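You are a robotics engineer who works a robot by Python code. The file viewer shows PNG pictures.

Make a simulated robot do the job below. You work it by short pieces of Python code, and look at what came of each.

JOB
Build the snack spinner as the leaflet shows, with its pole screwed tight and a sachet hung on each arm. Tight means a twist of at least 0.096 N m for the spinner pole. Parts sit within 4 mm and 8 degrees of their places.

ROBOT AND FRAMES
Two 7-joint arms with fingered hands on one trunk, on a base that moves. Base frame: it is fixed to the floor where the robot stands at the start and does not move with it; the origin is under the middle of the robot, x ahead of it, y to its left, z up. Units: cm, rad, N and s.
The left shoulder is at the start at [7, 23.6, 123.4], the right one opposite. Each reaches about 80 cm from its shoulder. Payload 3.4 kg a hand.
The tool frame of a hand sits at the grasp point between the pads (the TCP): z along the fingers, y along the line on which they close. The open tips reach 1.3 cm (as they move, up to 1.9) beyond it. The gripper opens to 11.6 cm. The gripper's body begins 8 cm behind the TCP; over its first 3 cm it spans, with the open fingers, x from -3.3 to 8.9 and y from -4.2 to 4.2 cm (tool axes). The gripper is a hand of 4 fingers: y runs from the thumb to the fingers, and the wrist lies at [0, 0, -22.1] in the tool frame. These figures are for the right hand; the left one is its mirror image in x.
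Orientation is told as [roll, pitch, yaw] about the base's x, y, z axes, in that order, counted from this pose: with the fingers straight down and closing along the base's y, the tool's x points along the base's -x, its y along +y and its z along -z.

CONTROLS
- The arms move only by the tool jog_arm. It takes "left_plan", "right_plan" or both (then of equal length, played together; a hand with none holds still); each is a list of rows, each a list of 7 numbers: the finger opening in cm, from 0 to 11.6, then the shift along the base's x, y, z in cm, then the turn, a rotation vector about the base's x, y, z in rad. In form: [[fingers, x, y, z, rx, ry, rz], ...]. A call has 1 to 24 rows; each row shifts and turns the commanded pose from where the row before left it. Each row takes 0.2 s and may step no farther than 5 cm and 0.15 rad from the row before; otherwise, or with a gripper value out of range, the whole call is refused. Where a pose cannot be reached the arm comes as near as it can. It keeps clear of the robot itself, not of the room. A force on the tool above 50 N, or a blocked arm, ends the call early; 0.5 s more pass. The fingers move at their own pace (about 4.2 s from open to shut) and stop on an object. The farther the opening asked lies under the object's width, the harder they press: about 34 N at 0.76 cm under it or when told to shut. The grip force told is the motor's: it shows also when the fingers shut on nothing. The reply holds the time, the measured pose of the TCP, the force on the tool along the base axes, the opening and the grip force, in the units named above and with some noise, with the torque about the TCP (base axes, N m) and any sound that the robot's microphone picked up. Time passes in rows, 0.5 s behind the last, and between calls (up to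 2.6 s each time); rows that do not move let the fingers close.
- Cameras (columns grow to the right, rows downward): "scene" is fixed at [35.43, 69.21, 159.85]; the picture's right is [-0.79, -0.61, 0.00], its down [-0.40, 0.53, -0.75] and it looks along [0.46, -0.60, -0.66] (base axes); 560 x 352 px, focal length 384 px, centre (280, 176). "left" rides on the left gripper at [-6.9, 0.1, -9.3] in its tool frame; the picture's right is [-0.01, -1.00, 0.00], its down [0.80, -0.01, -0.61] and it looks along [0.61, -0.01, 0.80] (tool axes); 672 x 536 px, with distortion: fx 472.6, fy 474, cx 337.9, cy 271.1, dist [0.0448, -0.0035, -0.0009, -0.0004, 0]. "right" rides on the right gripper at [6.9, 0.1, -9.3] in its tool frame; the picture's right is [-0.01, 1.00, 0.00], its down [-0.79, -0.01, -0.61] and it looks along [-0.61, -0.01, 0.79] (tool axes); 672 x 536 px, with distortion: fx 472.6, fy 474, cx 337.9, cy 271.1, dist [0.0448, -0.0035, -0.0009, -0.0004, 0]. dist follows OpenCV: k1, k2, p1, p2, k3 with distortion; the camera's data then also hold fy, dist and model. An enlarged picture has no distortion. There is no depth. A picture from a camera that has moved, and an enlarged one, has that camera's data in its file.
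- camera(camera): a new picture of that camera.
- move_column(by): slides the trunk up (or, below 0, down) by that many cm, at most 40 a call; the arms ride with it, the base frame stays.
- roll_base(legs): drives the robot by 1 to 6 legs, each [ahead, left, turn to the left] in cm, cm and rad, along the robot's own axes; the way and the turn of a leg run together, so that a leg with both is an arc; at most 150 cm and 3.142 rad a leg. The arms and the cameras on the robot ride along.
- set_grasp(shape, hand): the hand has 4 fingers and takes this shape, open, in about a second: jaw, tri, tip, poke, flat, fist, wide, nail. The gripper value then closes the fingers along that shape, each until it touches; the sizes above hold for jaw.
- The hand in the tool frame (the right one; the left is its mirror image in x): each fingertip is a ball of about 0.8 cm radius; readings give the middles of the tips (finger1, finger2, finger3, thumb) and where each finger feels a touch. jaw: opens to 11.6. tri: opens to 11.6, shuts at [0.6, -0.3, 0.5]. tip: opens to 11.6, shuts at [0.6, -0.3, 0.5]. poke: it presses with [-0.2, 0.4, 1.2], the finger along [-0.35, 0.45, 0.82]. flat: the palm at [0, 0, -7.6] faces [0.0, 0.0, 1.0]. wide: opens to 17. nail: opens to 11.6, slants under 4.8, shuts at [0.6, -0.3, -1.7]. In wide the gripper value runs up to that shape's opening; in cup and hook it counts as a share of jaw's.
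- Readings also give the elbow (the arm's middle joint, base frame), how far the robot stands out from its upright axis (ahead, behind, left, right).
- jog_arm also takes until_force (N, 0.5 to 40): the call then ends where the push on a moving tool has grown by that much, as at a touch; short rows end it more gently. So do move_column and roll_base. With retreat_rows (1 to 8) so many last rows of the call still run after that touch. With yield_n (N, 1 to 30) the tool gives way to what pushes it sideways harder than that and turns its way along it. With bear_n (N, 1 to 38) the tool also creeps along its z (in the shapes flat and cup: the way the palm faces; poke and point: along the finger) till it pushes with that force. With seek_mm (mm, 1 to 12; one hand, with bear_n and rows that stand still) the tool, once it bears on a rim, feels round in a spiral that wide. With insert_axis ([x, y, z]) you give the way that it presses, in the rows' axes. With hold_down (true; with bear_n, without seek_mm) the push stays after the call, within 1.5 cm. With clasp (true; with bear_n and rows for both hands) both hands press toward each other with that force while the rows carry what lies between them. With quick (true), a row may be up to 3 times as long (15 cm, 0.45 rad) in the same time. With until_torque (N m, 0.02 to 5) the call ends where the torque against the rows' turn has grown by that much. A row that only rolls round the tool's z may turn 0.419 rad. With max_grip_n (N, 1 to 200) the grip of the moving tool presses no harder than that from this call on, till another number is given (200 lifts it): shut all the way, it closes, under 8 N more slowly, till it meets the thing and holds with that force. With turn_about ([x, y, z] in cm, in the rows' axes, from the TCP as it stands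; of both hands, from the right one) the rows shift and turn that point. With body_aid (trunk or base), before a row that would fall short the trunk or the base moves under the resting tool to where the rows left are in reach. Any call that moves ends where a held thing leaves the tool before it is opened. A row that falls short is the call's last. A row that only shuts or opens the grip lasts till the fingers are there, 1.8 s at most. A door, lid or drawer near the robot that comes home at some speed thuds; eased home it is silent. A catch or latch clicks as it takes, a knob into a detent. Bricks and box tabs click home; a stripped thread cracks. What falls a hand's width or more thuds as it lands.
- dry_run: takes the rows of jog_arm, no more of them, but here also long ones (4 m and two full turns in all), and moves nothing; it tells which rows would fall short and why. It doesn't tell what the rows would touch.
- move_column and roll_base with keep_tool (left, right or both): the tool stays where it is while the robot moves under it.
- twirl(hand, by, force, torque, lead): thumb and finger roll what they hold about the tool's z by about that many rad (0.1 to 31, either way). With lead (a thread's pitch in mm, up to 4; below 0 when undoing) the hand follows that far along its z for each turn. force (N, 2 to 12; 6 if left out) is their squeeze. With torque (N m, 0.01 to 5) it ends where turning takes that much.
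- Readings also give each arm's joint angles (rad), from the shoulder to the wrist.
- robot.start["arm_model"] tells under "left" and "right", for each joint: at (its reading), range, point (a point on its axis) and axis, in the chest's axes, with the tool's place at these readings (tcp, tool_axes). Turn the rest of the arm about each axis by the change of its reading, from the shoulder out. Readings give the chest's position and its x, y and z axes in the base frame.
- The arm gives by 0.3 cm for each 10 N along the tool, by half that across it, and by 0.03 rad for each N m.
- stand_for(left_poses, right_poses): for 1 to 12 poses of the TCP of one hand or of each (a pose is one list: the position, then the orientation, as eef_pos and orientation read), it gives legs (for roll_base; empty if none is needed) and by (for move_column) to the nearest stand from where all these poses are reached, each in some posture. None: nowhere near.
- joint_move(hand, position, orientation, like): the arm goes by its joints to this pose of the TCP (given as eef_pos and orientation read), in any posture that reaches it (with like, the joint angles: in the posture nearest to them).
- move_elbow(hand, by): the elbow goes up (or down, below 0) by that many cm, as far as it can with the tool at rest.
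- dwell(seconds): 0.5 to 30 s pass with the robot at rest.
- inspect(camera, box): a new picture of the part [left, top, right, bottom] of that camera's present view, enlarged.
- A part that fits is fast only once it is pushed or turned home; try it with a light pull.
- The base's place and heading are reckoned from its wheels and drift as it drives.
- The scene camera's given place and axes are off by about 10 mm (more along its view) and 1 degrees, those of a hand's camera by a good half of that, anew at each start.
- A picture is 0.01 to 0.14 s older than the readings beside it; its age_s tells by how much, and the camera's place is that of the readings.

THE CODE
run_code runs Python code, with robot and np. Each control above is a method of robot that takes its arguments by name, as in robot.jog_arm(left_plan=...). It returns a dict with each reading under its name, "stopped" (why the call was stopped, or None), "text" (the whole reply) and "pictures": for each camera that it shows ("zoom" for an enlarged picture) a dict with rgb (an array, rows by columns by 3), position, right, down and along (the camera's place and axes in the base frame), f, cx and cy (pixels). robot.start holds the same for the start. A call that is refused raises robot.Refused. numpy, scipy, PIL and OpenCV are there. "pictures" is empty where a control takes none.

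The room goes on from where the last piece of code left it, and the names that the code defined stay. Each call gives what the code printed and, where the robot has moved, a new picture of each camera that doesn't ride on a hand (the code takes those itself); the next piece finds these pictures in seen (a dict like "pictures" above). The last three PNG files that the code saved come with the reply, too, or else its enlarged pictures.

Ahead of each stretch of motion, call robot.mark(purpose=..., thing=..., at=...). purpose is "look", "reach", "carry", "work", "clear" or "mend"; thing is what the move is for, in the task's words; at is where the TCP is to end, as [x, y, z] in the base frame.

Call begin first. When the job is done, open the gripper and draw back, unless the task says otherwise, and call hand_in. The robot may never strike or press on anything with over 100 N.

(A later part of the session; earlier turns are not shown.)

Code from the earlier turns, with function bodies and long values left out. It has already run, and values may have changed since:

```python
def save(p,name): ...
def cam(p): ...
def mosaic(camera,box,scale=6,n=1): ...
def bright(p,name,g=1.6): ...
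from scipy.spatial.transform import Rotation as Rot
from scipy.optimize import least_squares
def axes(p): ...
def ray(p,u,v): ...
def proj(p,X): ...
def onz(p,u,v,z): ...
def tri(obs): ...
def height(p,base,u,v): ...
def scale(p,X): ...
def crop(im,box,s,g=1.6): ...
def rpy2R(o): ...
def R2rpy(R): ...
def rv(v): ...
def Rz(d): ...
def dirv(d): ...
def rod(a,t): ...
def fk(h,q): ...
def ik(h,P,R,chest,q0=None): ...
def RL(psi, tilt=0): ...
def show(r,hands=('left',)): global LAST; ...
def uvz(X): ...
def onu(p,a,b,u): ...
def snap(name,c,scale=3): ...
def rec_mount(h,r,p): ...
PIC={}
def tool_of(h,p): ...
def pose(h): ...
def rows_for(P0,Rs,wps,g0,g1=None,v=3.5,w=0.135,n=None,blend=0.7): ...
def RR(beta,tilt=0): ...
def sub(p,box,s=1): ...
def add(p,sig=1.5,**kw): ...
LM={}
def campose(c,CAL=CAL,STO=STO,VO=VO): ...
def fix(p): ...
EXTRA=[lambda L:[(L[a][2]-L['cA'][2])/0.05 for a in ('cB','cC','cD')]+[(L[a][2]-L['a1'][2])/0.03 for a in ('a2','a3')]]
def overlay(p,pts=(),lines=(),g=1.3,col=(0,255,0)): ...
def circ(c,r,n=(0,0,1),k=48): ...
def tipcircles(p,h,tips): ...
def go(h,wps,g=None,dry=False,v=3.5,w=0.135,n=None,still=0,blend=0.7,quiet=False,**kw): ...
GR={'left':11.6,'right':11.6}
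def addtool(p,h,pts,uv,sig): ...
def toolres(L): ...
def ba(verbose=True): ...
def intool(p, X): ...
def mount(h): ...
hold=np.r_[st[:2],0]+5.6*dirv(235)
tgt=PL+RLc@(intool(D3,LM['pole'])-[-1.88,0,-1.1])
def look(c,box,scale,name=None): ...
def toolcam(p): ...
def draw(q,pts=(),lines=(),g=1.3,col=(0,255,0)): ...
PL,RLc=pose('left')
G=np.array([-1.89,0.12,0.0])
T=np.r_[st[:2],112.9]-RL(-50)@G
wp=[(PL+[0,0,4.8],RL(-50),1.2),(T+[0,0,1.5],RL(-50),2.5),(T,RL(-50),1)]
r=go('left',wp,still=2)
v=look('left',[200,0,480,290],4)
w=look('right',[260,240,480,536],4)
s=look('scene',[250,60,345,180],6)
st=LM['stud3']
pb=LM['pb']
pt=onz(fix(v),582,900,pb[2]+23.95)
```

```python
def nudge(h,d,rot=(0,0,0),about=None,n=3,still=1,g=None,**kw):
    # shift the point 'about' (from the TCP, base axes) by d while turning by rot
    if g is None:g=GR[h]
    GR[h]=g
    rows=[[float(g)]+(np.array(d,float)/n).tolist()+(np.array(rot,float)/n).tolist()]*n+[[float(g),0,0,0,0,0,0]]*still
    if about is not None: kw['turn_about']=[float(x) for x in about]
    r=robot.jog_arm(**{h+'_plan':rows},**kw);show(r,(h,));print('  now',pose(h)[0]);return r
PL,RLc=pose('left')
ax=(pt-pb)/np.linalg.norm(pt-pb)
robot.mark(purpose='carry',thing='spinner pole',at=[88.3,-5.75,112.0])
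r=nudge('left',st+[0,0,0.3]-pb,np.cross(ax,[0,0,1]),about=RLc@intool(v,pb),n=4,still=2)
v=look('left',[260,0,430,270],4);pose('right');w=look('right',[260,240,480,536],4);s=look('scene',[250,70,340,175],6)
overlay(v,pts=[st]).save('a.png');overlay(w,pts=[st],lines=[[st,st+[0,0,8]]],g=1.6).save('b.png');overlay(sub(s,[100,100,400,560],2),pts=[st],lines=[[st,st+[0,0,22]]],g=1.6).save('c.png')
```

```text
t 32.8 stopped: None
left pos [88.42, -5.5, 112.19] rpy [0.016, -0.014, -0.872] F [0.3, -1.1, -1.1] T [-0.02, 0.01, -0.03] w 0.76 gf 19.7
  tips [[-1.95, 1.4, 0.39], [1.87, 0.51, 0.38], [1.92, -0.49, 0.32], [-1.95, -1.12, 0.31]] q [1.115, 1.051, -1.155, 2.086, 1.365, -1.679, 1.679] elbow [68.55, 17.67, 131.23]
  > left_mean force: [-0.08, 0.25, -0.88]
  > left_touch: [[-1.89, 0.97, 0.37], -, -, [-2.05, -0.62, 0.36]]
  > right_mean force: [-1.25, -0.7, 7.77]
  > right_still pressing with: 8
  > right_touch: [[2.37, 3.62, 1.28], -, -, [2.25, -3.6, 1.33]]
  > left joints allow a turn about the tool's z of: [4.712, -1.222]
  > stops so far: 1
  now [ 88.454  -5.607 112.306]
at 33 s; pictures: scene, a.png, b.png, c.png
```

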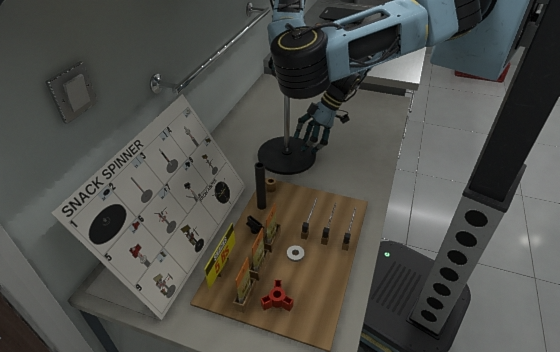

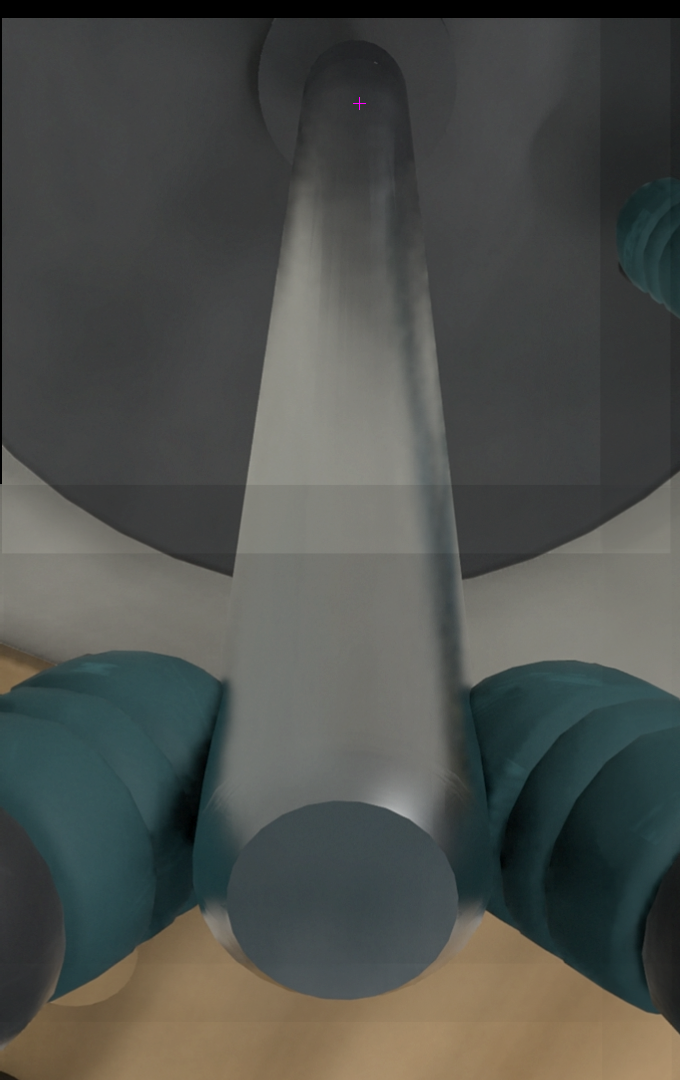

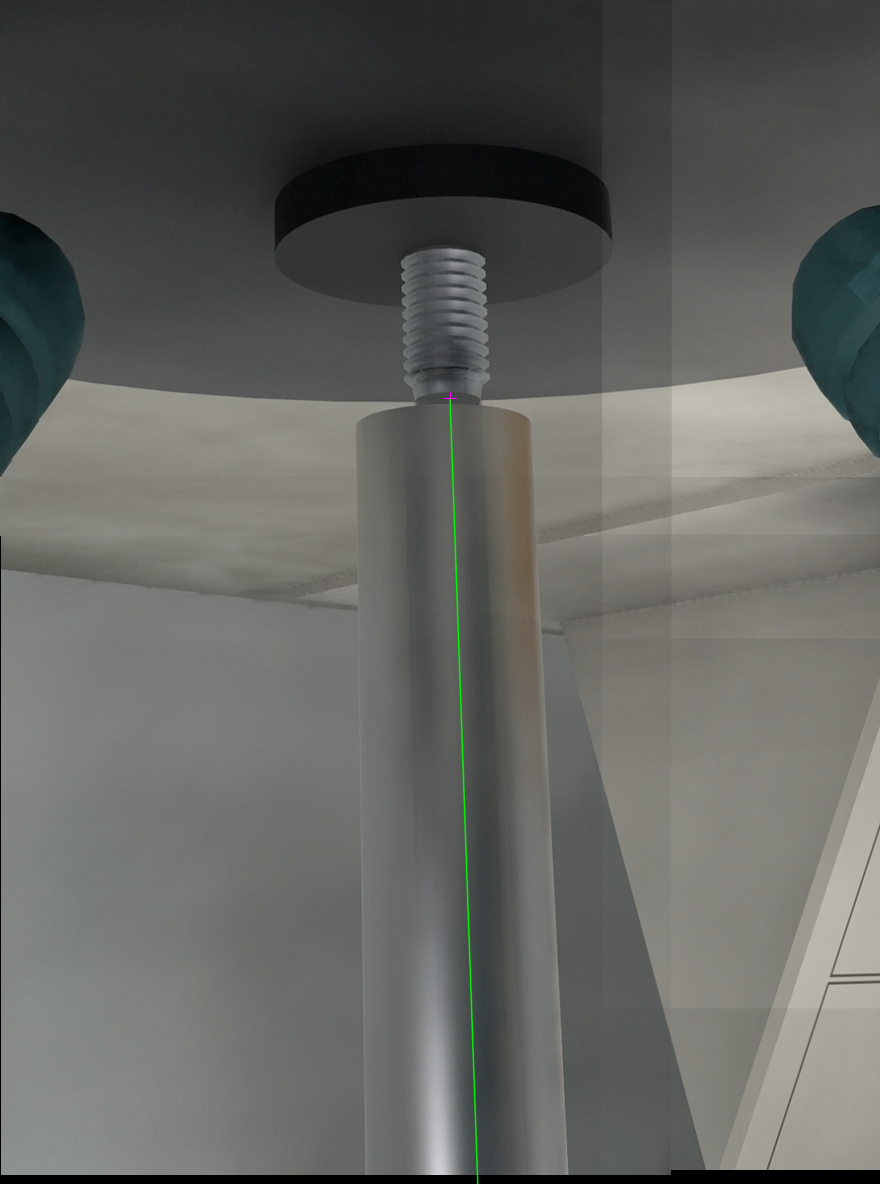

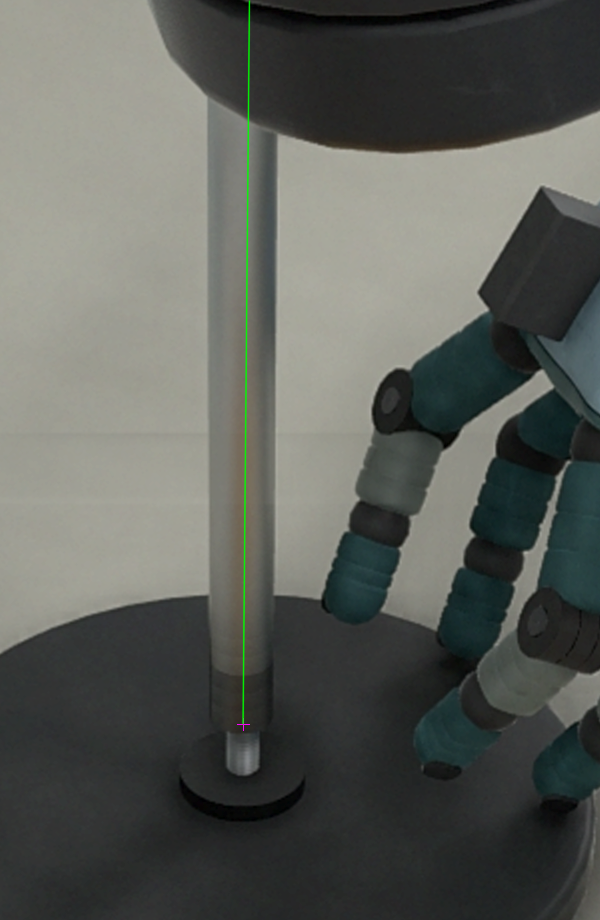

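```python
d=0.04*dirv(145)
r=robot.jog_arm(left_plan=[[0,d[0],d[1],-0.1,0,0,0]]+[[0,0,0,-0.1,0,0,0]]*14,until_force=3);show(r,('left',));print(pose('left')[0])
w=look('right',[290,250,458,384],4);overlay(w,pts=[st],g=1.6).save('a.png')
v=look('left',[260,0,428,270],4);overlay(v,pts=[st]).save('b.png')
```

```text
t 36.2 stopped: stopped in row 15 (left hand): the force on the tool changed by as much as was asked; the commanded pose now lies on the row's line, as far along as the tool got
left pos [88.32, -5.63, 111.18] rpy [0.015, -0.014, -0.874] F [-0.9, -1.8, -0.3] T [0.01, 0.0, -0.03] w 0.76 gf 19.5
  tips [[-1.95, 1.4, 0.39], [1.87, 0.51, 0.38], [1.92, -0.49, 0.32], [-1.92, -1.07, 0.37]] q [1.093, 1.054, -1.168, 2.084, 1.34, -1.653, 1.676] elbow [68.38, 17.92, 130.58]
  > left_touch: [[-1.91, 0.89, 0.4], -, -, [-1.98, -0.58, 0.48]]
  > right_still pressing with: 8
  > right_touch: [[2.29, 3.57, 1.36], -, -, [2.28, -3.46, 1.28]]
  > left joints allow a turn about the tool's z of: [4.712, -1.396]
  > stops so far: 1
  > stopped in row 15 (left hand): the force on the tool changed by as much as was asked; the commanded pose now lies on the row's line, as far along as the tool got
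[ 88.539  -5.596 111.18 ]
at 36 s; pictures: scene, a.png, b.png
```

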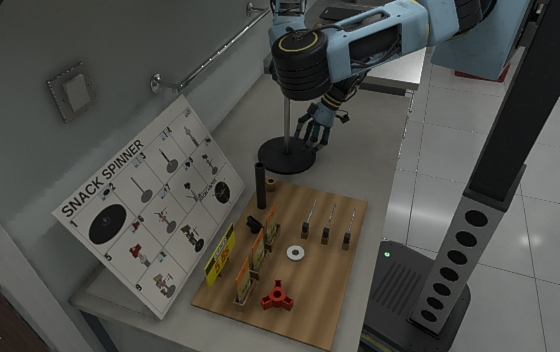

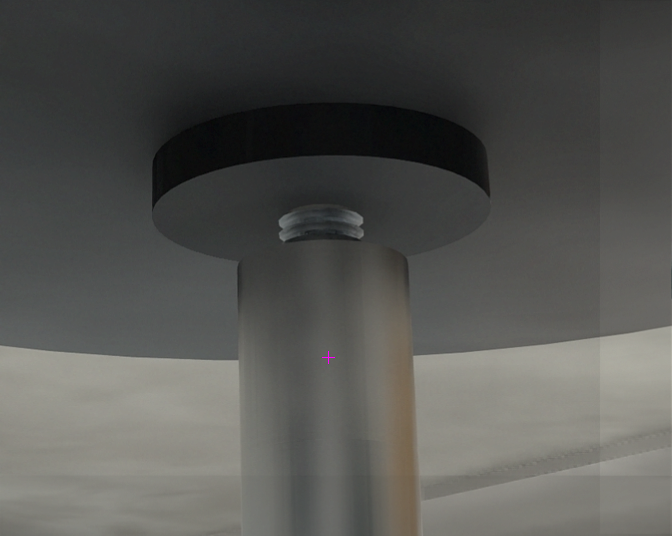

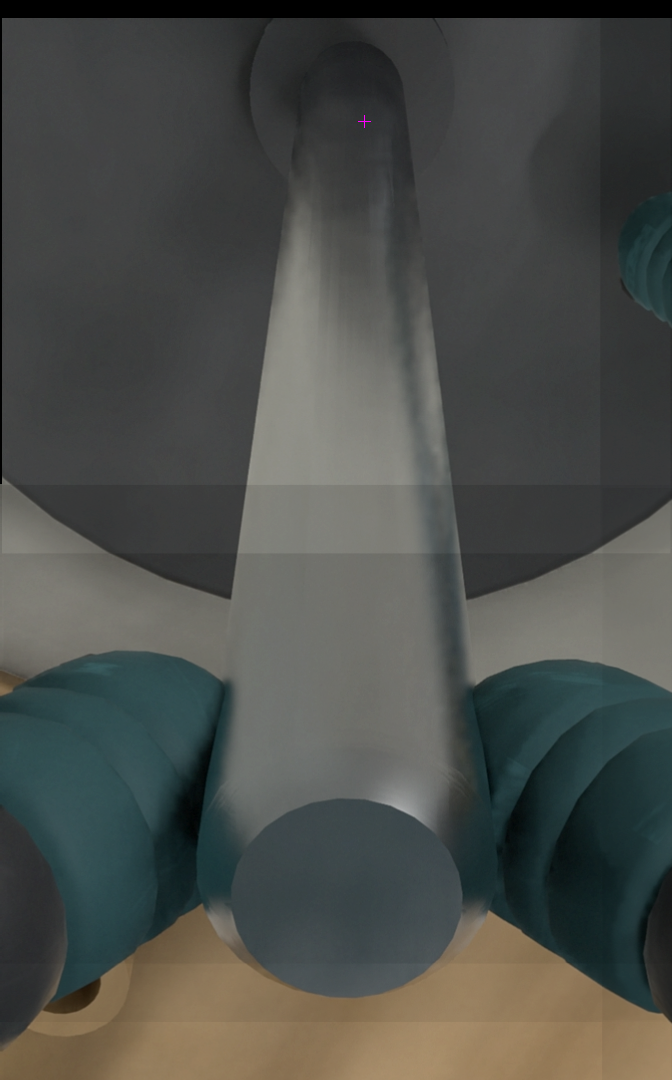

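```python
PL,RLc=pose('left')
G=np.array([-1.92,0.16,0.42])
robot.mark(purpose='work',thing='spinner pole',at=[89.7,-8.9,111.1])
rows=[[0,0,0,0,0,0,-a] for a in [0.12]+[0.25]*17+[0.12]]
try:
    r=robot.jog_arm(left_plan=rows,turn_about=(RLc@G).tolist(),bear_n=2,until_torque=0.22)
    show(r,('left',));print(pose('left')[0])
    w=look('right',[290,250,440,370],4);overlay(w,pts=[st],g=1.6).save('a.png');bright(PIC['left'],'b.png',1.3)
except robot.Refused as e: print(e)
```

```text
row 2 steps farther than a row can; nothing moved
at 36 s; pictures: scene
```

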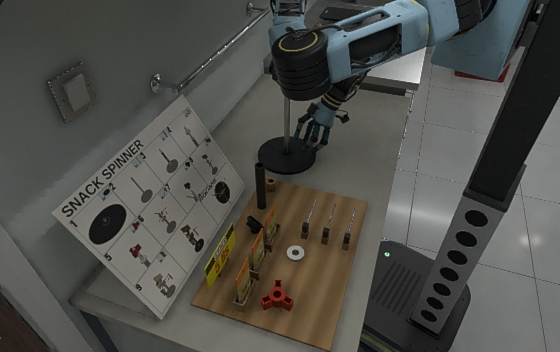

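```python
rows=[[0,0,0,0,0,0,-0.149]]*24
r=robot.jog_arm(left_plan=rows,turn_about=(RLc@G).tolist(),bear_n=2,until_torque=0.22)
show(r,('left',));print(pose('left')[0])
w=look('right',[290,250,440,370],4);overlay(w,pts=[st],g=1.6).save('a.png');bright(PIC['left'],'b.png',1.3)
```

```text
t 41.6 stopped: None
left pos [90.46, -9.03, 111.05] rpy [0.016, -0.004, 1.83] F [3.9, -4.2, 0.9] T [0.01, -0.02, 0.0] w 0.76 gf 20.7
  tips [[-1.95, 1.4, 0.39], [1.87, 0.51, 0.38], [1.92, -0.49, 0.32], [-1.77, -1.12, 0.41]] q [1.194, 0.897, -1.26, 1.946, 1.37, -1.674, -1.873] elbow [71.95, 14.89, 130.99]
  > left_touch: [[-1.79, 0.87, 0.46], -, -, [-1.91, -0.56, 0.36]]
  > right_still pressing with: 8
  > right_touch: [[2.28, 3.67, 1.33], -, -, [2.29, -3.61, 1.38]]
  > left joints allow a turn about the tool's z of: [1.047, -4.887]
  > stops so far: 1
[ 90.665  -9.151 111.142]
at 42 s; pictures: scene, a.png, b.png
```

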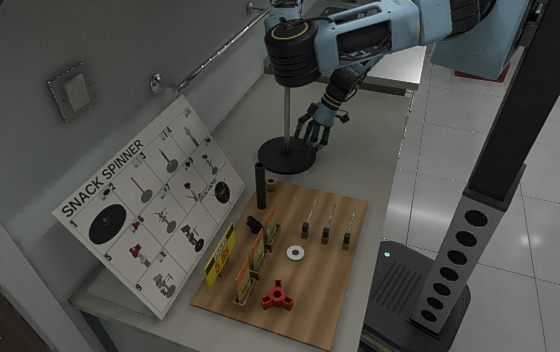

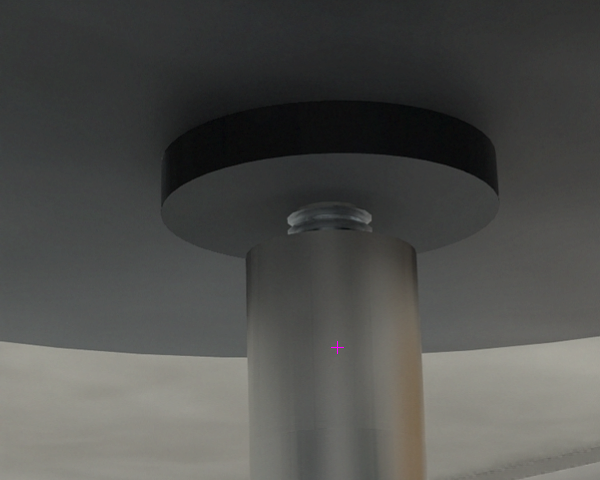

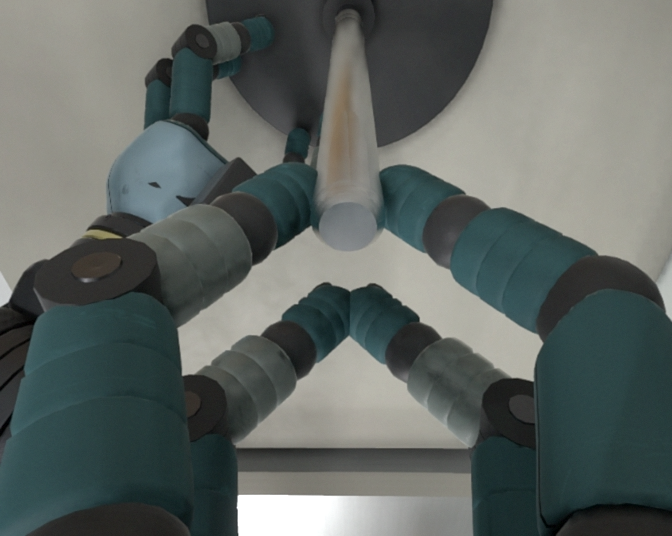

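```python
PL,RLc=pose('left'); G=np.array([-1.87,0.14,0.42]); print(PL+RLc@G)
rows=[[0,0.018,-0.018,-0.003,0,0,-0.149]]*6+[[3.0,0,0,0,0,0,0]]
r=robot.jog_arm(left_plan=rows,turn_about=(RLc@G).tolist(),until_torque=0.22);GR['left']=3.0
show(r,('left',));print(pose('left')[0])
from scipy.ndimage import map_coordinates,gaussian_filter
def edgefit(q,model,x0,rng=(14,6,3),prior=None,verbose=True):
    # model(x)->list of 3D polylines; fits them to image edges
    im=gaussian_filter(q['rgb'].astype(float),(1,1,0));x=np.array(x0,float)
    for R_ in rng:
        Ls=model(x);P=[];N=[]
        for L_ in Ls:
            p=proj(q,L_);t=np.gradient(p,axis=0);n=np.c_[-t[:,1],t[:,0]];P.append(p);N.append(n/np.linalg.norm(n,axis=1)[:,None])
        P=np.vstack(P);N=np.vstack(N);s=np.arange(-R_,R_+.01,0.25)
        XY=P[:,None]+s[None,:,None]*N[:,None]
        prof=np.stack([map_coordinates(im[...,c],[XY[...,1],XY[...,0]],order=1,mode='nearest') for c in range(3)],-1)
        gr=np.linalg.norm(np.gradient(gaussian_filter(prof,(0,2,0)),axis=1),axis=2);j=gr.argmax(1);E=P+s[j][:,None]*N;wt=np.minimum(gr.max(1)/np.median(gr.max(1)),1)
        def f(y):
            e=((np.vstack([proj(q,L_) for L_ in model(y)])-E)*N).sum(1)*wt
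            return e if prior is None else np.r_[e,(y-np.array(x0))/prior]
        o=least_squares(f,x,loss='cauchy',f_scale=max(1,R_/5));x=o.x
    if verbose: print('edgefit',x,'med',np.median(abs(o.fun)).round(2))
    return x
def poletop_tool(x0=(-1.9,0.1,-1.1)):
    t=toolcam(dict(PIC['left'],cam='left'));u=proj(t,x0)[0]
    z=robot.inspect(camera='left',box=[u[0]-84,u[1]-67,u[0]+84,u[1]+67])['pictures']['zoom'];z['cam']='left';q=toolcam(z)
    x=edgefit(q,lambda x:[circ(x,0.6)],x0,rng=(30,12,4));draw(q,lines=[circ(x,0.6)]).save('b.png');return x
top=poletop_tool();PL,RLc=pose('left');print(PL+RLc@top)
w=look('right',[290,250,440,370],4);overlay(w,pts=[st],g=1.6).save('a.png')
```

```text
[ 90.042  -7.379 110.736]
t 44.4 stopped: None
left pos [88.91, -8.85, 111.06] rpy [0.016, -0.008, 0.939] F [0.1, 0.2, 0.2] T [-0.01, -0.03, 0.02] w 2.88 gf 0.2
  tips [[-1.96, 2.27, 0.33], [1.89, 2.25, 0.53], [1.94, -2.28, 0.3], [-1.81, -2.25, 0.49]] q [1.204, 0.934, -1.29, 2.021, 1.367, -1.667, -2.719] elbow [71.45, 15.54, 131.58]
  > right_still pressing with: 8
  > right_touch: [[2.37, 3.62, 1.24], -, -, [2.33, -3.5, 1.3]]
  > left joints allow a turn about the tool's z of: [0.175, -5.76]
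  > stops so far: 1
[ 89.044  -8.813 111.061]
edgefit [-2.104  0.076 -1.626] med 1.61
[ 90.233  -7.096 112.708]
at 44 s; pictures: scene, b.png, a.png
```

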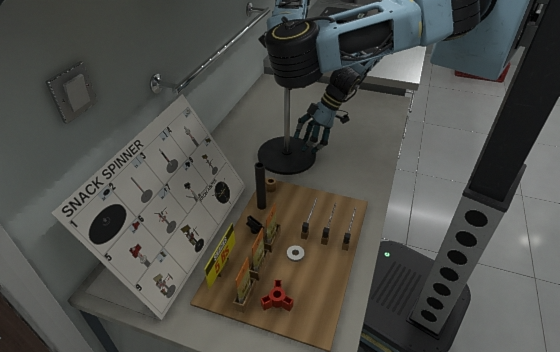

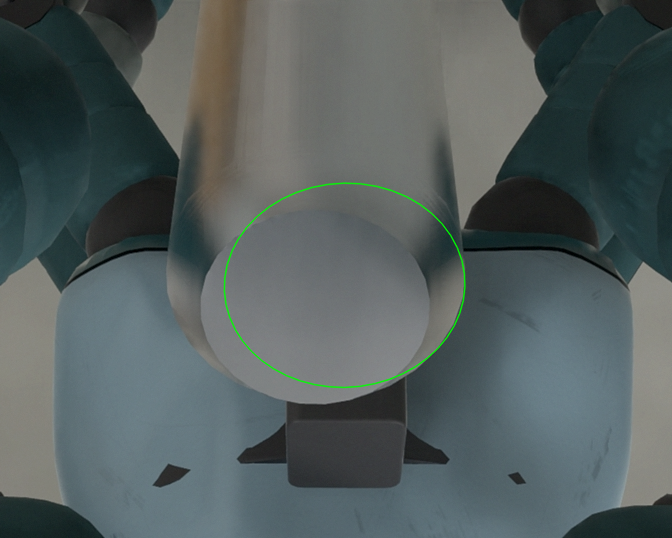

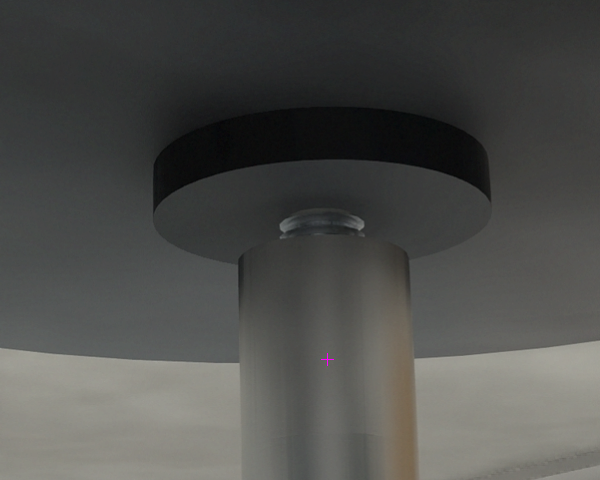

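```python
def circfind(q,c0,r,span=0.5,step=0.02,extra=()):
    im=gaussian_filter(q['rgb'].astype(float),(1.2,1.2,0));gx=np.gradient(im,axis=1);gy=np.gradient(im,axis=0)
    c0=np.array(c0,float);Ls=[circ(c0,r)[:-1]]+[circ(c0+[0,0,dz],r2)[:-1] for dz,r2 in extra]
    N=[]
    for L_ in Ls:
        p=proj(q,L_);t=np.roll(p,-1,0)-np.roll(p,1,0);n=np.c_[-t[:,1],t[:,0]];N.append(n/np.linalg.norm(n,axis=1)[:,None])
    N=np.vstack(N);X=np.vstack(Ls);best=np.zeros(2)
    for sp,stp in ((span,step),(step,step/5)):
        g=np.arange(-sp,sp+1e-6,stp);D=np.array([[a,b,0] for a in g for b in g])+np.r_[best,0]
        p=proj(q,(X[None]+D[:,None]).reshape(-1,3)).reshape(len(D),-1,2)
        sc=0
        for c in range(3): sc=sc+(map_coordinates(gx[...,c],[p[...,1],p[...,0]],order=1)*N[:,0]+map_coordinates(gy[...,c],[p[...,1],p[...,0]],order=1)*N[:,1])**2
        sc=np.log1p(np.sqrt(sc)).mean(1);best=D[sc.argmax()][:2]
    return c0+np.r_[best,0]
def poletop_tool(x0=(-1.9,0.1,-1.085)):
    t=toolcam(dict(PIC['left'],cam='left'));u=proj(t,x0)[0]
    z=robot.inspect(camera='left',box=[u[0]-84,u[1]-67,u[0]+84,u[1]+67])['pictures']['zoom'];z['cam']='left';q=toolcam(z)
    x=circfind(q,x0,0.605,step=0.0125);draw(q,lines=[circ(x,0.605)]).save('b.png');print('top in tool',x);return x
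top=poletop_tool()
def swingback(top,ang=5.6,G=np.array([-1.89,0.05,-1.085]),dz=0):
    PL,Rc=pose('left');psi=np.degrees(np.arctan2(-Rc[1,0],-Rc[0,0]))
    n=18;prof=np.r_[0.4,0.8,np.ones(n-4),0.8,0.4];prof/=prof.sum()
    Rend=RL(psi+np.degrees(ang));lev=Rot.from_matrix(Rc.T@RL(psi)).as_rotvec()
    if np.linalg.norm(lev)<0.008: lev*=0
    sh=Rend@(top-G);sh[2]=dz;rows=[];R=Rc;c=np.cumsum(prof)
    for i in range(n):
        Rn=rv([0,0,ang*c[i]])@Rc@rv(lev*c[i]);rows.append([3.0]+(sh*prof[i]).tolist()+Rot.from_matrix(Rn@R.T).as_rotvec().tolist());R=Rn
    r=robot.jog_arm(left_plan=rows,turn_about=(Rc@top).tolist(),quick=True);show(r);print(pose('left')[0]);return r
if abs(top[0]+1.9)<0.3 and abs(top[1])<0.4:
    r=swingback(top);top=poletop_tool()
```

```text
top in tool [-1.612  0.203 -1.085]
t 48.6 stopped: None
left pos [87.94, -7.95, 111.06] rpy [0.006, 0.001, 0.255] F [0.1, 0.1, 0.4] T [0.0, 0.01, -0.01] w 2.88 gf 0.0
  tips [[-1.96, 2.27, 0.33], [1.89, 2.25, 0.53], [1.94, -2.28, 0.3], [-1.81, -2.25, 0.49]] q [0.946, 0.927, -1.002, 2.075, 1.269, -1.784, 2.843] elbow [69.9, 15.65, 127.77]
  > right_still pressing with: 8
  > right_touch: [[2.25, 3.66, 1.33], -, -, -]
  > left joints allow a turn about the tool's z of: [5.76, -0.175]
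  > stops so far: 1
[ 88.043  -8.045 111.049]
top in tool [-1.787  0.338 -1.085]
at 49 s; pictures: scene, b.png
```

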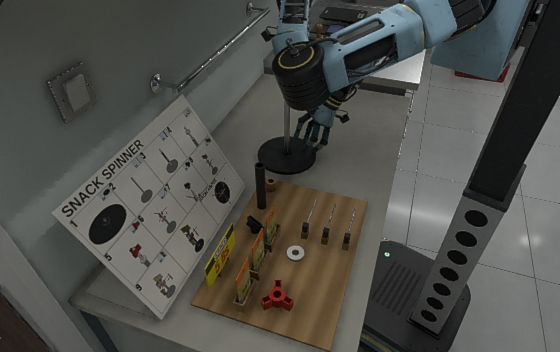

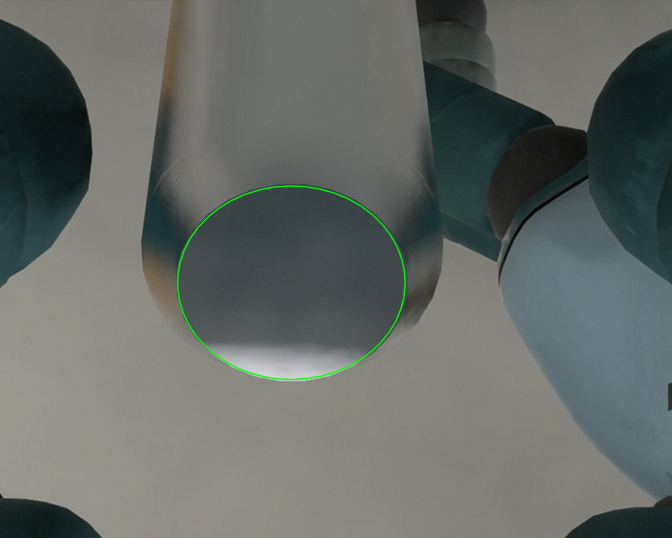

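```python
def gap():
    pose('right');z=robot.inspect(camera='right',box=[290,250,458,384])['pictures']['zoom'];bright(z,'a.png',1.6)
def pinch(top):
    PL,Rc=pose('left');d=Rc@(top-[-1.89,0.08,top[2]])
    r=robot.jog_arm(left_plan=[[0,d[0],d[1],0,0,0,0],[0,0,0,0,0,0,0],[0,0,0,0,0,0,0],[0,0,0,0,0,0,0],[0,0,0,0,0,0,0]]);GR['left']=0;show(r);return r
def pinchpt(r):
    t=np.array(r['left_fingertips']);return np.array([-1.89,(t[0,1]+t[3,1])/2,0.42])
r=pinch(top)
PL,Rc=pose('left');G=pinchpt(r)
r=robot.jog_arm(left_plan=[[0,0,0,0,0,0,-0.149]]*19,turn_about=(Rc@G).tolist(),yield_n=2,until_torque=0.22);show(r);print(pose('left')[0]);gap()
PL,Rc=pose('left');print(PL+Rc@pinchpt(r));top=poletop_tool()
```

```text
t 51.0 stopped: None
left pos [87.66, -7.66, 110.93] rpy [0.007, 0.002, 0.251] F [-2.6, -0.1, 0.5] T [0.01, 0.0, 0.02] w 0.72 gf 20.1
  tips [[-1.91, 1.18, 0.35], [1.86, 0.41, 0.49], [1.86, -0.41, 0.35], [-1.78, -1.17, 0.29]] q [0.941, 0.935, -1.002, 2.079, 1.271, -1.78, 2.834] elbow [69.34, 15.87, 127.97]
  > left_mean force: [-0.68, -0.04, 0.24]
  > left_touch: [[-2.0, 0.72, 0.31], -, -, [-2.05, -0.64, 0.32]]
  > right_mean force: [-0.1, -1.0, 8.19]
  > right_still pressing with: 8
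  > right_touch: [[2.27, 3.66, 1.24], -, -, [2.29, -3.7, 1.3]]
  > left joints allow a turn about the tool's z of: [5.76, -0.175]
  > stops so far: 1
t 55.4 stopped: None
left pos [91.61, -5.56, 110.82] rpy [0.005, 0.003, -2.497] F [6.7, 0.5, -0.1] T [-0.01, -0.07, 0.13] w 0.73 gf 20.3
  tips [[-1.95, 1.34, 0.45], [1.86, 0.41, 0.49], [1.86, -0.41, 0.35], [-1.78, -1.17, 0.29]] q [1.058, 0.953, -1.098, 1.939, 1.309, -1.703, -0.021] elbow [69.98, 16.13, 129.44]
  > left_touch: [[-2.03, 0.84, 0.42], -, -, [-1.96, -0.66, 0.27]]
  > right_still pressing with: 8
  > right_touch: [[2.29, 3.66, 1.33], -, -, [2.33, -3.75, 1.3]]
  > left joints allow a turn about the tool's z of: [2.967, -3.142]
  > stops so far: 1
[ 91.516  -5.718 110.938]
[ 90.06   -6.924 110.512]
top in tool [-1.895  0.045 -1.085]
at 55 s; pictures: scene, a.png, b.png
```

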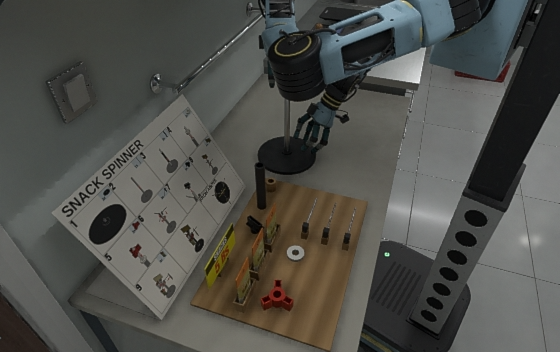

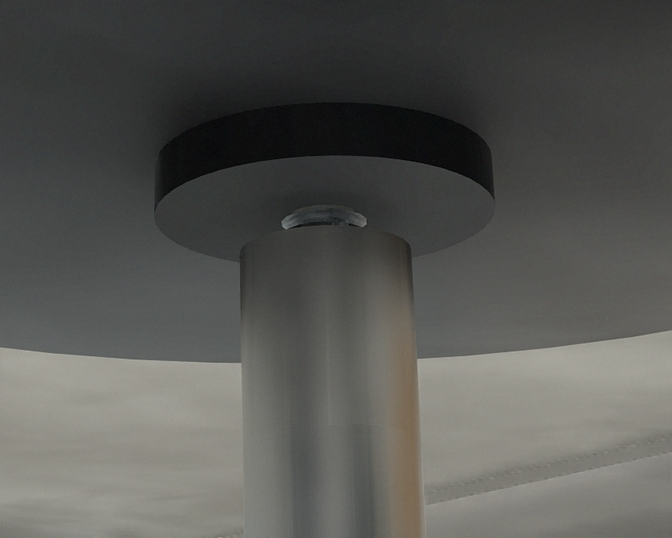

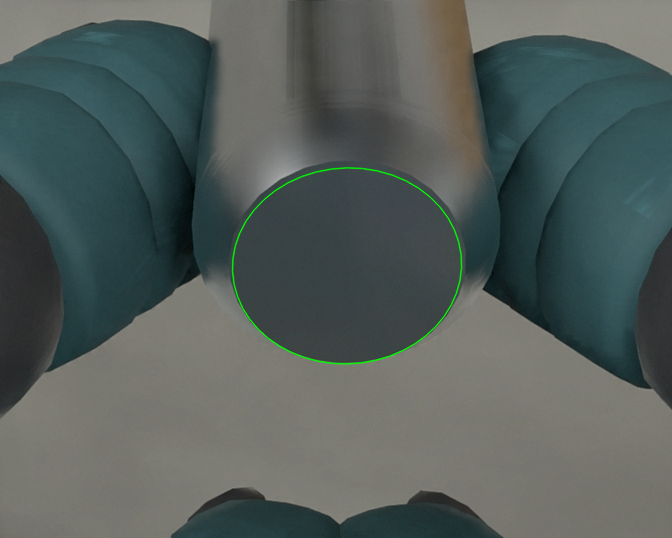

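```python
def stroke(ang,shift=(0,0),step=0.25,then_open=True,tq=0.25):
    PL,Rc=pose('left');G=pinchpt(LAST);G[0]=-1.85
    n=int(np.ceil(ang/step))+1;prof=np.r_[0.5,np.ones(n-2),0.5];prof/=prof.sum()
    k=min(n,8);sp=np.r_[np.ones(k),np.zeros(n-k)]/k
    rows=[[0,shift[0]*b,shift[1]*b,-0.0199*ang*a,0,0,-ang*a] for a,b in zip(prof,sp)]
    r=robot.jog_arm(left_plan=rows,turn_about=(Rc@G).tolist(),quick=bool(step>0.15),until_torque=tq);show(r);PL,Rc=pose('left')
    print('twist about pole',r['left_wrist_torque'][2]-np.cross(Rc@G/100,r['left_contact_force'])[2]);return r
def release():
    r=robot.jog_arm(left_plan=[[3.0,0,0,0,0,0,0]]);GR['left']=3.0;show(r);pose('left');return r
r=stroke(2.8,(0.22,-0.03));gap()
if r['stopped'] is None:
    release();top=poletop_tool()
    if abs(top[0]+1.9)<0.4 and abs(top[1])<0.45:
        r=swingback(top);top=poletop_tool()
```

```text
t 58.6 stopped: None
left pos [88.83, -8.89, 110.8] rpy [0.008, 0.004, 0.983] F [-6.4, -7.0, -0.2] T [-0.11, 0.15, 0.08] w 0.79 gf 20.0
  tips [[-1.95, 1.34, 0.45], [1.86, 0.41, 0.49], [1.86, -0.41, 0.35], [-1.86, -1.28, 0.26]] q [1.164, 0.941, -1.248, 2.018, 1.358, -1.665, -2.695] elbow [70.94, 15.88, 130.89]
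  > left_touch: [[-2.04, 0.78, 0.43], -, -, [-2.05, -0.67, 0.25]]
  > right_still pressing with: 8
  > right_touch: [[2.32, 3.6, 1.23], -, -, [2.28, -3.63, 1.24]]
  > left joints allow a turn about the tool's z of: [0.175, -5.76]
  > stops so far: 1
twist about pole 0.04494798955603718
t 60.8 stopped: None
left pos [88.95, -8.8, 110.62] rpy [0.01, 0.004, 0.983] F [0.5, -0.1, -0.9] T [0.0, -0.01, 0.01] w 3.12 gf 0.0
  tips [[-1.9, 2.28, 0.4], [1.89, 2.44, 0.52], [1.96, -2.44, 0.4], [-1.91, -2.37, 0.33]] q [1.162, 0.941, -1.248, 2.021, 1.358, -1.667, -2.69] elbow [71.12, 15.63, 131.0]
  > left_mean force: [-1.1, -0.41, 0.64]
  > right_mean force: [0.57, -1.43, 8.33]
  > right_still pressing with: 8
  > right_touch: [[2.31, 3.48, 1.32], -, -, [2.28, -3.63, 1.46]]
  > left joints allow a turn about the tool's z of: [0.175, -5.76]
  > stops so far: 1
top in tool [-1.797  0.093 -1.085]
t 65.0 stopped: None
left pos [88.29, -7.54, 110.94] rpy [0.003, -0.002, 0.3] F [-0.5, 0.5, -0.2] T [0.0, 0.03, -0.01] w 3.05 gf 0.0
  tips [[-1.9, 2.28, 0.4], [1.89, 2.38, 0.43], [1.88, -2.26, 0.38], [-1.91, -2.37, 0.33]] q [0.827, 0.883, -0.862, 2.063, 1.204, -1.852, 2.84] elbow [69.17, 15.01, 125.99]
  > right_still pressing with: 8
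  > right_touch: [[2.32, 3.67, 1.28], -, -, [2.23, -3.58, 1.4]]
  > left joints allow a turn about the tool's z of: [5.76, -0.175]
  > stops so far: 1
[ 88.533  -7.499 110.826]
top in tool [-1.61   0.11  -1.085]
at 65 s; pictures: scene, a.png, b.png
```

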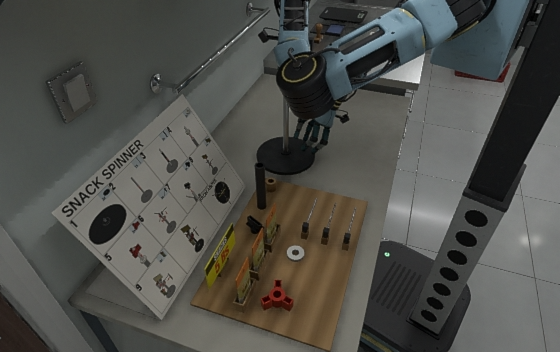

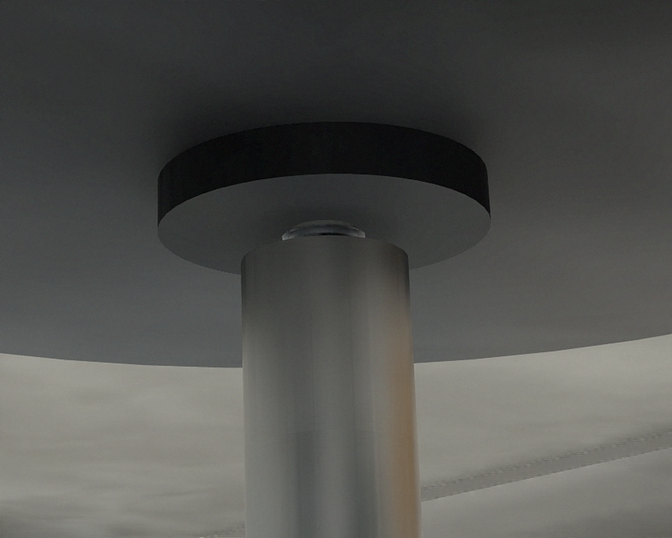

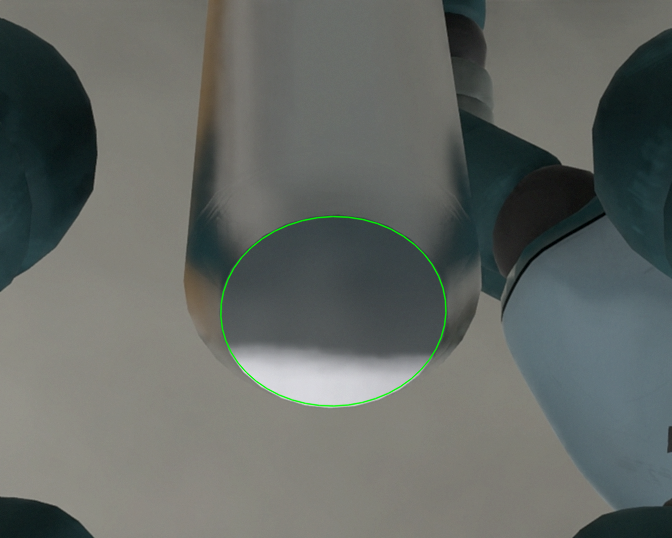

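```python
PL,Rc=pose('left')
try:
    print(robot.dry_run(left_plan=[[3,0,0,0,0,0,0]])['text'])
    print(robot.dry_run(left_plan=[[3,0,0,0,0,0,-np.pi/21]]*21,turn_about=(Rc@[-1.89,0,0.4]).tolist())['text'])
except Exception as e: print(e)
v=look('left',[260,0,428,290],4);pose('right');w=look('right',[260,240,480,536],4);s=look('scene',[250,105,340,180],6)
b=onz(fix(s),0,0,88)
draw(toolcam(v),lines=[circ(top+Rc.T@[0,0,-24.2],1.6)]).save('a.png');overlay(w,pts=[st],lines=[[st,st+[0,0,8]]],g=1.6).save('b.png');s2=sub(s,[0,0,440,450],2);overlay(s2,pts=[st],lines=[[st-[0,0,1.4],st+[0,0,22]]],g=1.6).save('c.png')
```

```text
every row is in reach
left fingertips at the last pose, as now bent (base frame): [[89.3, -4.8, 110.6], [85.7, -5.9, 110.5], [87.1, -10.3, 110.5], [90.7, -9.2, 110.5]]
every row is in reach
left fingertips at the last pose, as now bent (base frame): [[90.7, -9.2, 110.6], [94.3, -8.1, 110.5], [93.0, -3.7, 110.5], [89.3, -4.8, 110.5]]
at 65 s; pictures: scene, a.png, b.png, c.png
```

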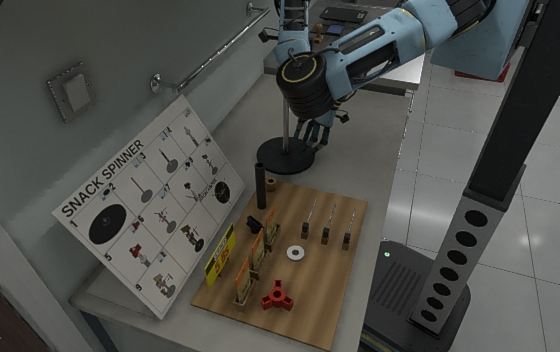

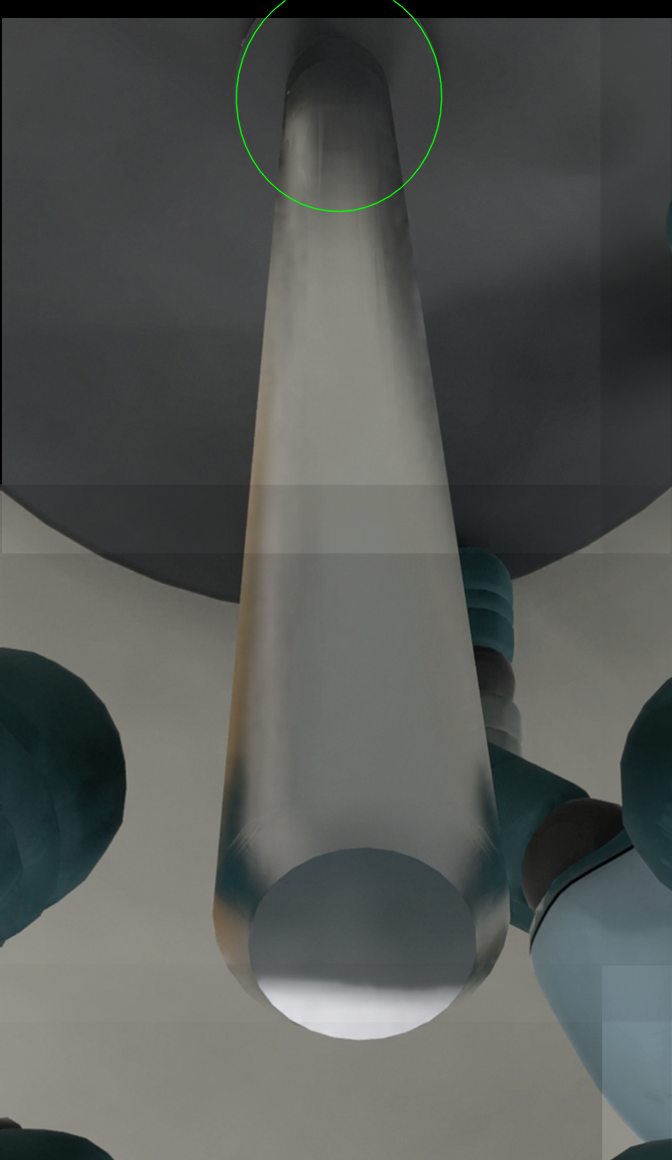

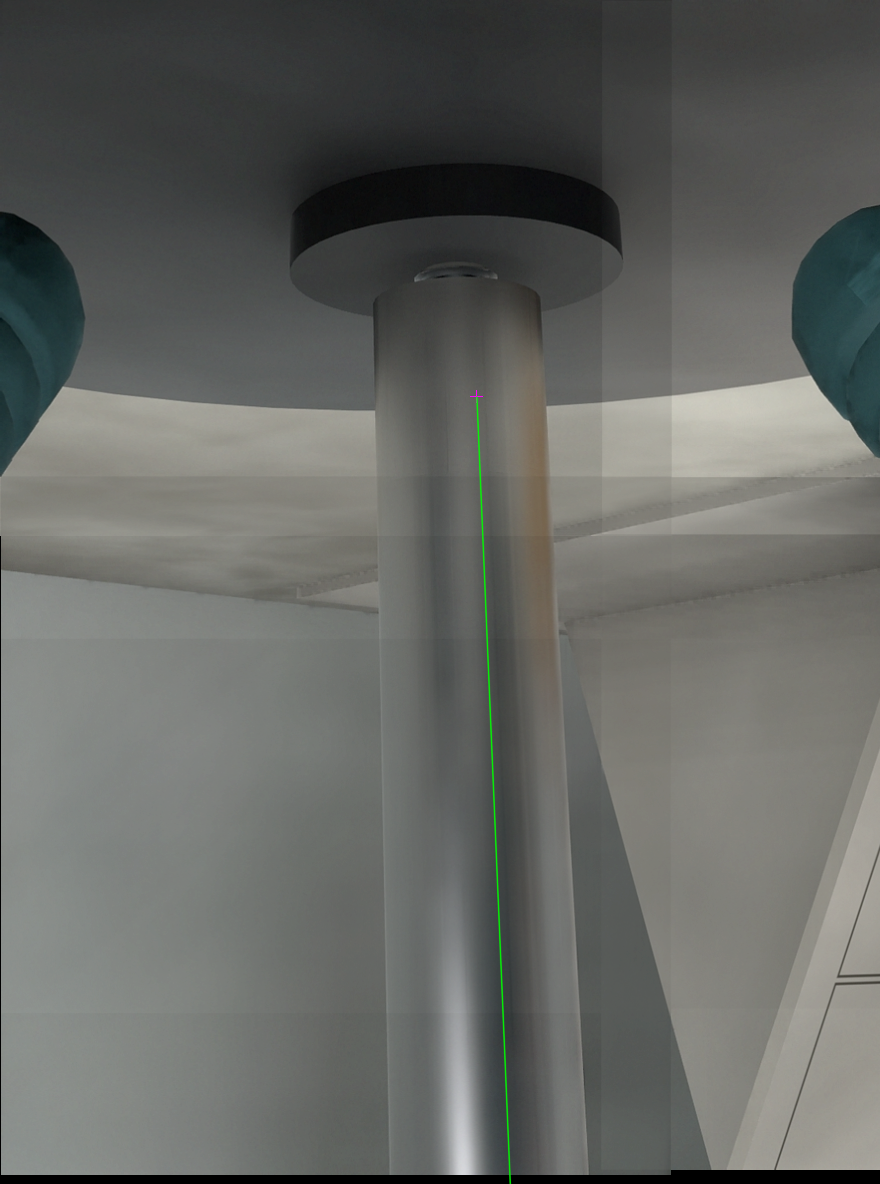

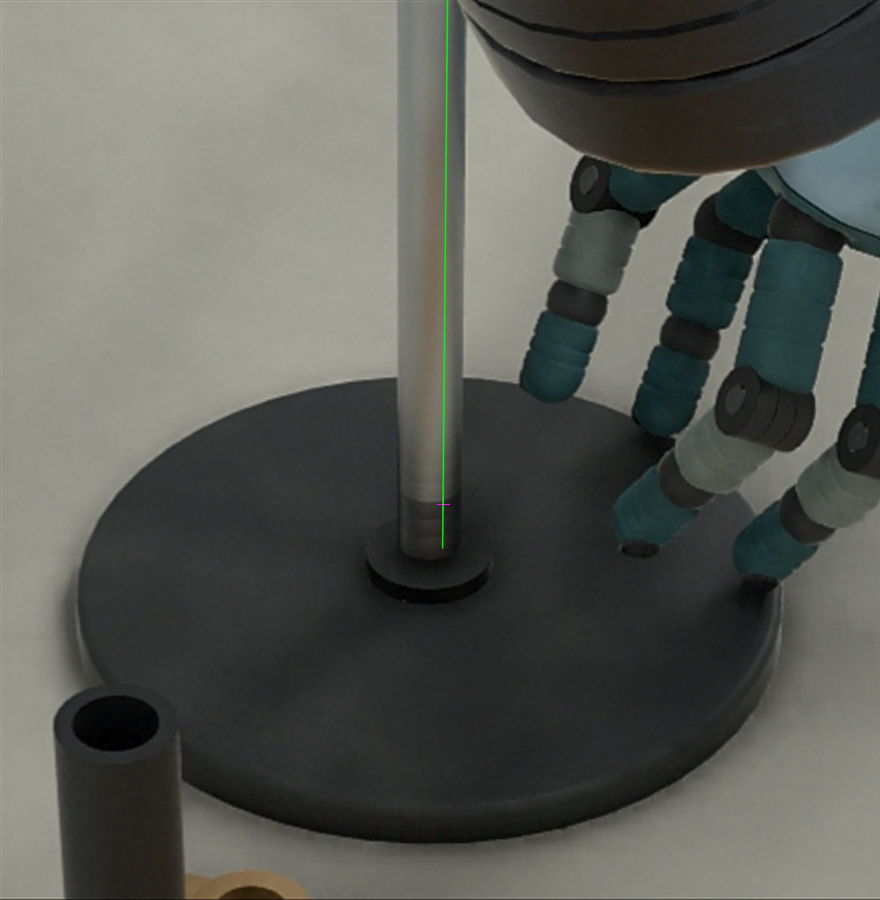

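```python
def stroke(ang,shift=(0,0),step=0.25,tq=0.25):
    PL,Rc=pose('left');G=pinchpt(LAST);G[0]=-1.82;G[1]+=0.06
    n=int(np.ceil(ang/step))+1;prof=np.r_[0.5,np.ones(n-2),0.5];prof/=prof.sum()
    rows=[[0,shift[0]*a,shift[1]*a,-0.0199*ang*a,0,0,-ang*a] for a in prof]
    r=robot.jog_arm(left_plan=rows,turn_about=(Rc@G).tolist(),quick=bool(step>0.15),until_torque=tq);show(r);PL,Rc=pose('left')
    print('twist about pole',r['left_wrist_torque'][2]-np.cross(Rc@G/100,r['left_contact_force'])[2],'pinch at',PL+Rc@G);return r
r=pinch(top+[-0.12,0,0])
r=stroke(5.6,(-0.1,-0.1));gap()
if r['stopped'] is None:
    release();top=poletop_tool()
    if abs(top[0]+1.9)<0.4 and abs(top[1])<0.45:
        r=swingback(top);top=poletop_tool()
```

```text
t 66.6 stopped: None
left pos [88.0, -7.61, 110.95] rpy [0.003, 0.0, 0.299] F [-0.5, 0.2, -0.3] T [-0.04, 0.0, -0.04] w 0.95 gf 0.0
  tips [[-1.9, 1.5, 0.35], [1.92, 0.43, 0.43], [1.91, -0.8, 0.35], [-1.89, -1.31, 0.43]] q [0.826, 0.885, -0.862, 2.068, 1.206, -1.852, 2.841] elbow [69.18, 15.28, 125.87]
  > left_mean force: [-0.09, -0.07, 0.17]
  > left_touch: [[-1.98, 0.91, 0.39], -, -, [-1.96, -0.68, 0.34]]
  > right_mean force: [0.87, -1.82, 8.37]
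  > right_still pressing with: 8
  > right_touch: [[2.29, 3.67, 1.38], -, -, -]
  > left joints allow a turn about the tool's z of: [5.934, -0.175]
  > stops so far: 1
t 71.9 stopped: None
left pos [88.77, -8.34, 110.86] rpy [0.002, 0.005, 0.984] F [-1.5, -0.4, 0.0] T [-0.01, 0.0, 0.06] w 0.74 gf 19.6
  tips [[-1.89, 1.4, 0.46], [1.92, 0.43, 0.43], [1.96, -0.56, 0.39], [-1.77, -1.18, 0.44]] q [1.14, 0.948, -1.22, 2.03, 1.349, -1.674, -2.698] elbow [70.65, 15.76, 130.62]
  > left_touch: [[-1.9, 0.87, 0.31], -, -, [-1.85, -0.65, 0.38]]
  > right_still pressing with: 8
  > right_touch: [[2.3, 3.63, 1.38], -, -, -]
  > left joints allow a turn about the tool's z of: [0.175, -5.76]
  > stops so far: 1
twist about pole 0.039525992990777054 pinch at [ 89.787  -6.829 110.393]
t 73.3 stopped: None
left pos [88.81, -8.52, 110.76] rpy [0.005, 0.004, 0.987] F [1.4, -0.2, 0.0] T [0.04, -0.02, -0.01] w 2.93 gf 0.0
  tips [[-1.91, 2.3, 0.37], [1.9, 2.34, 0.5], [1.85, -2.33, 0.37], [-1.83, -2.34, 0.56]] q [1.14, 0.948, -1.218, 2.032, 1.349, -1.676, -2.695] elbow [70.93, 15.72, 130.68]
  > left_mean force: [-0.59, 0.09, -0.46]
  > right_mean force: [-1.05, -0.25, 8.24]
  > right_still pressing with: 8
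  > right_touch: [[2.33, 3.59, 1.34], -, -, -]
  > left joints allow a turn about the tool's z of: [0.175, -5.76]
  > stops so far: 1
top in tool [-1.862  0.195 -1.085]
t 77.5 stopped: None
left pos [87.94, -7.36, 111.06] rpy [0.005, 0.002, 0.302] F [0.0, 0.0, 0.1] T [0.05, -0.01, -0.03] w 2.92 gf 0.0
  tips [[-1.91, 2.3, 0.37], [1.9, 2.34, 0.5], [1.85, -2.33, 0.37], [-1.83, -2.34, 0.56]] q [0.846, 0.899, -0.888, 2.068, 1.222, -1.838, 2.85] elbow [68.93, 15.29, 126.32]
  > right_still pressing with: 8
  > right_touch: [[2.37, 3.54, 1.31], -, -, -]
  > left joints allow a turn about the tool's z of: [5.76, -0.175]
  > stops so far: 1
[ 88.169  -7.511 110.955]
top in tool [-1.76   0.235 -1.085]
at 78 s; pictures: scene, a.png, b.png
```

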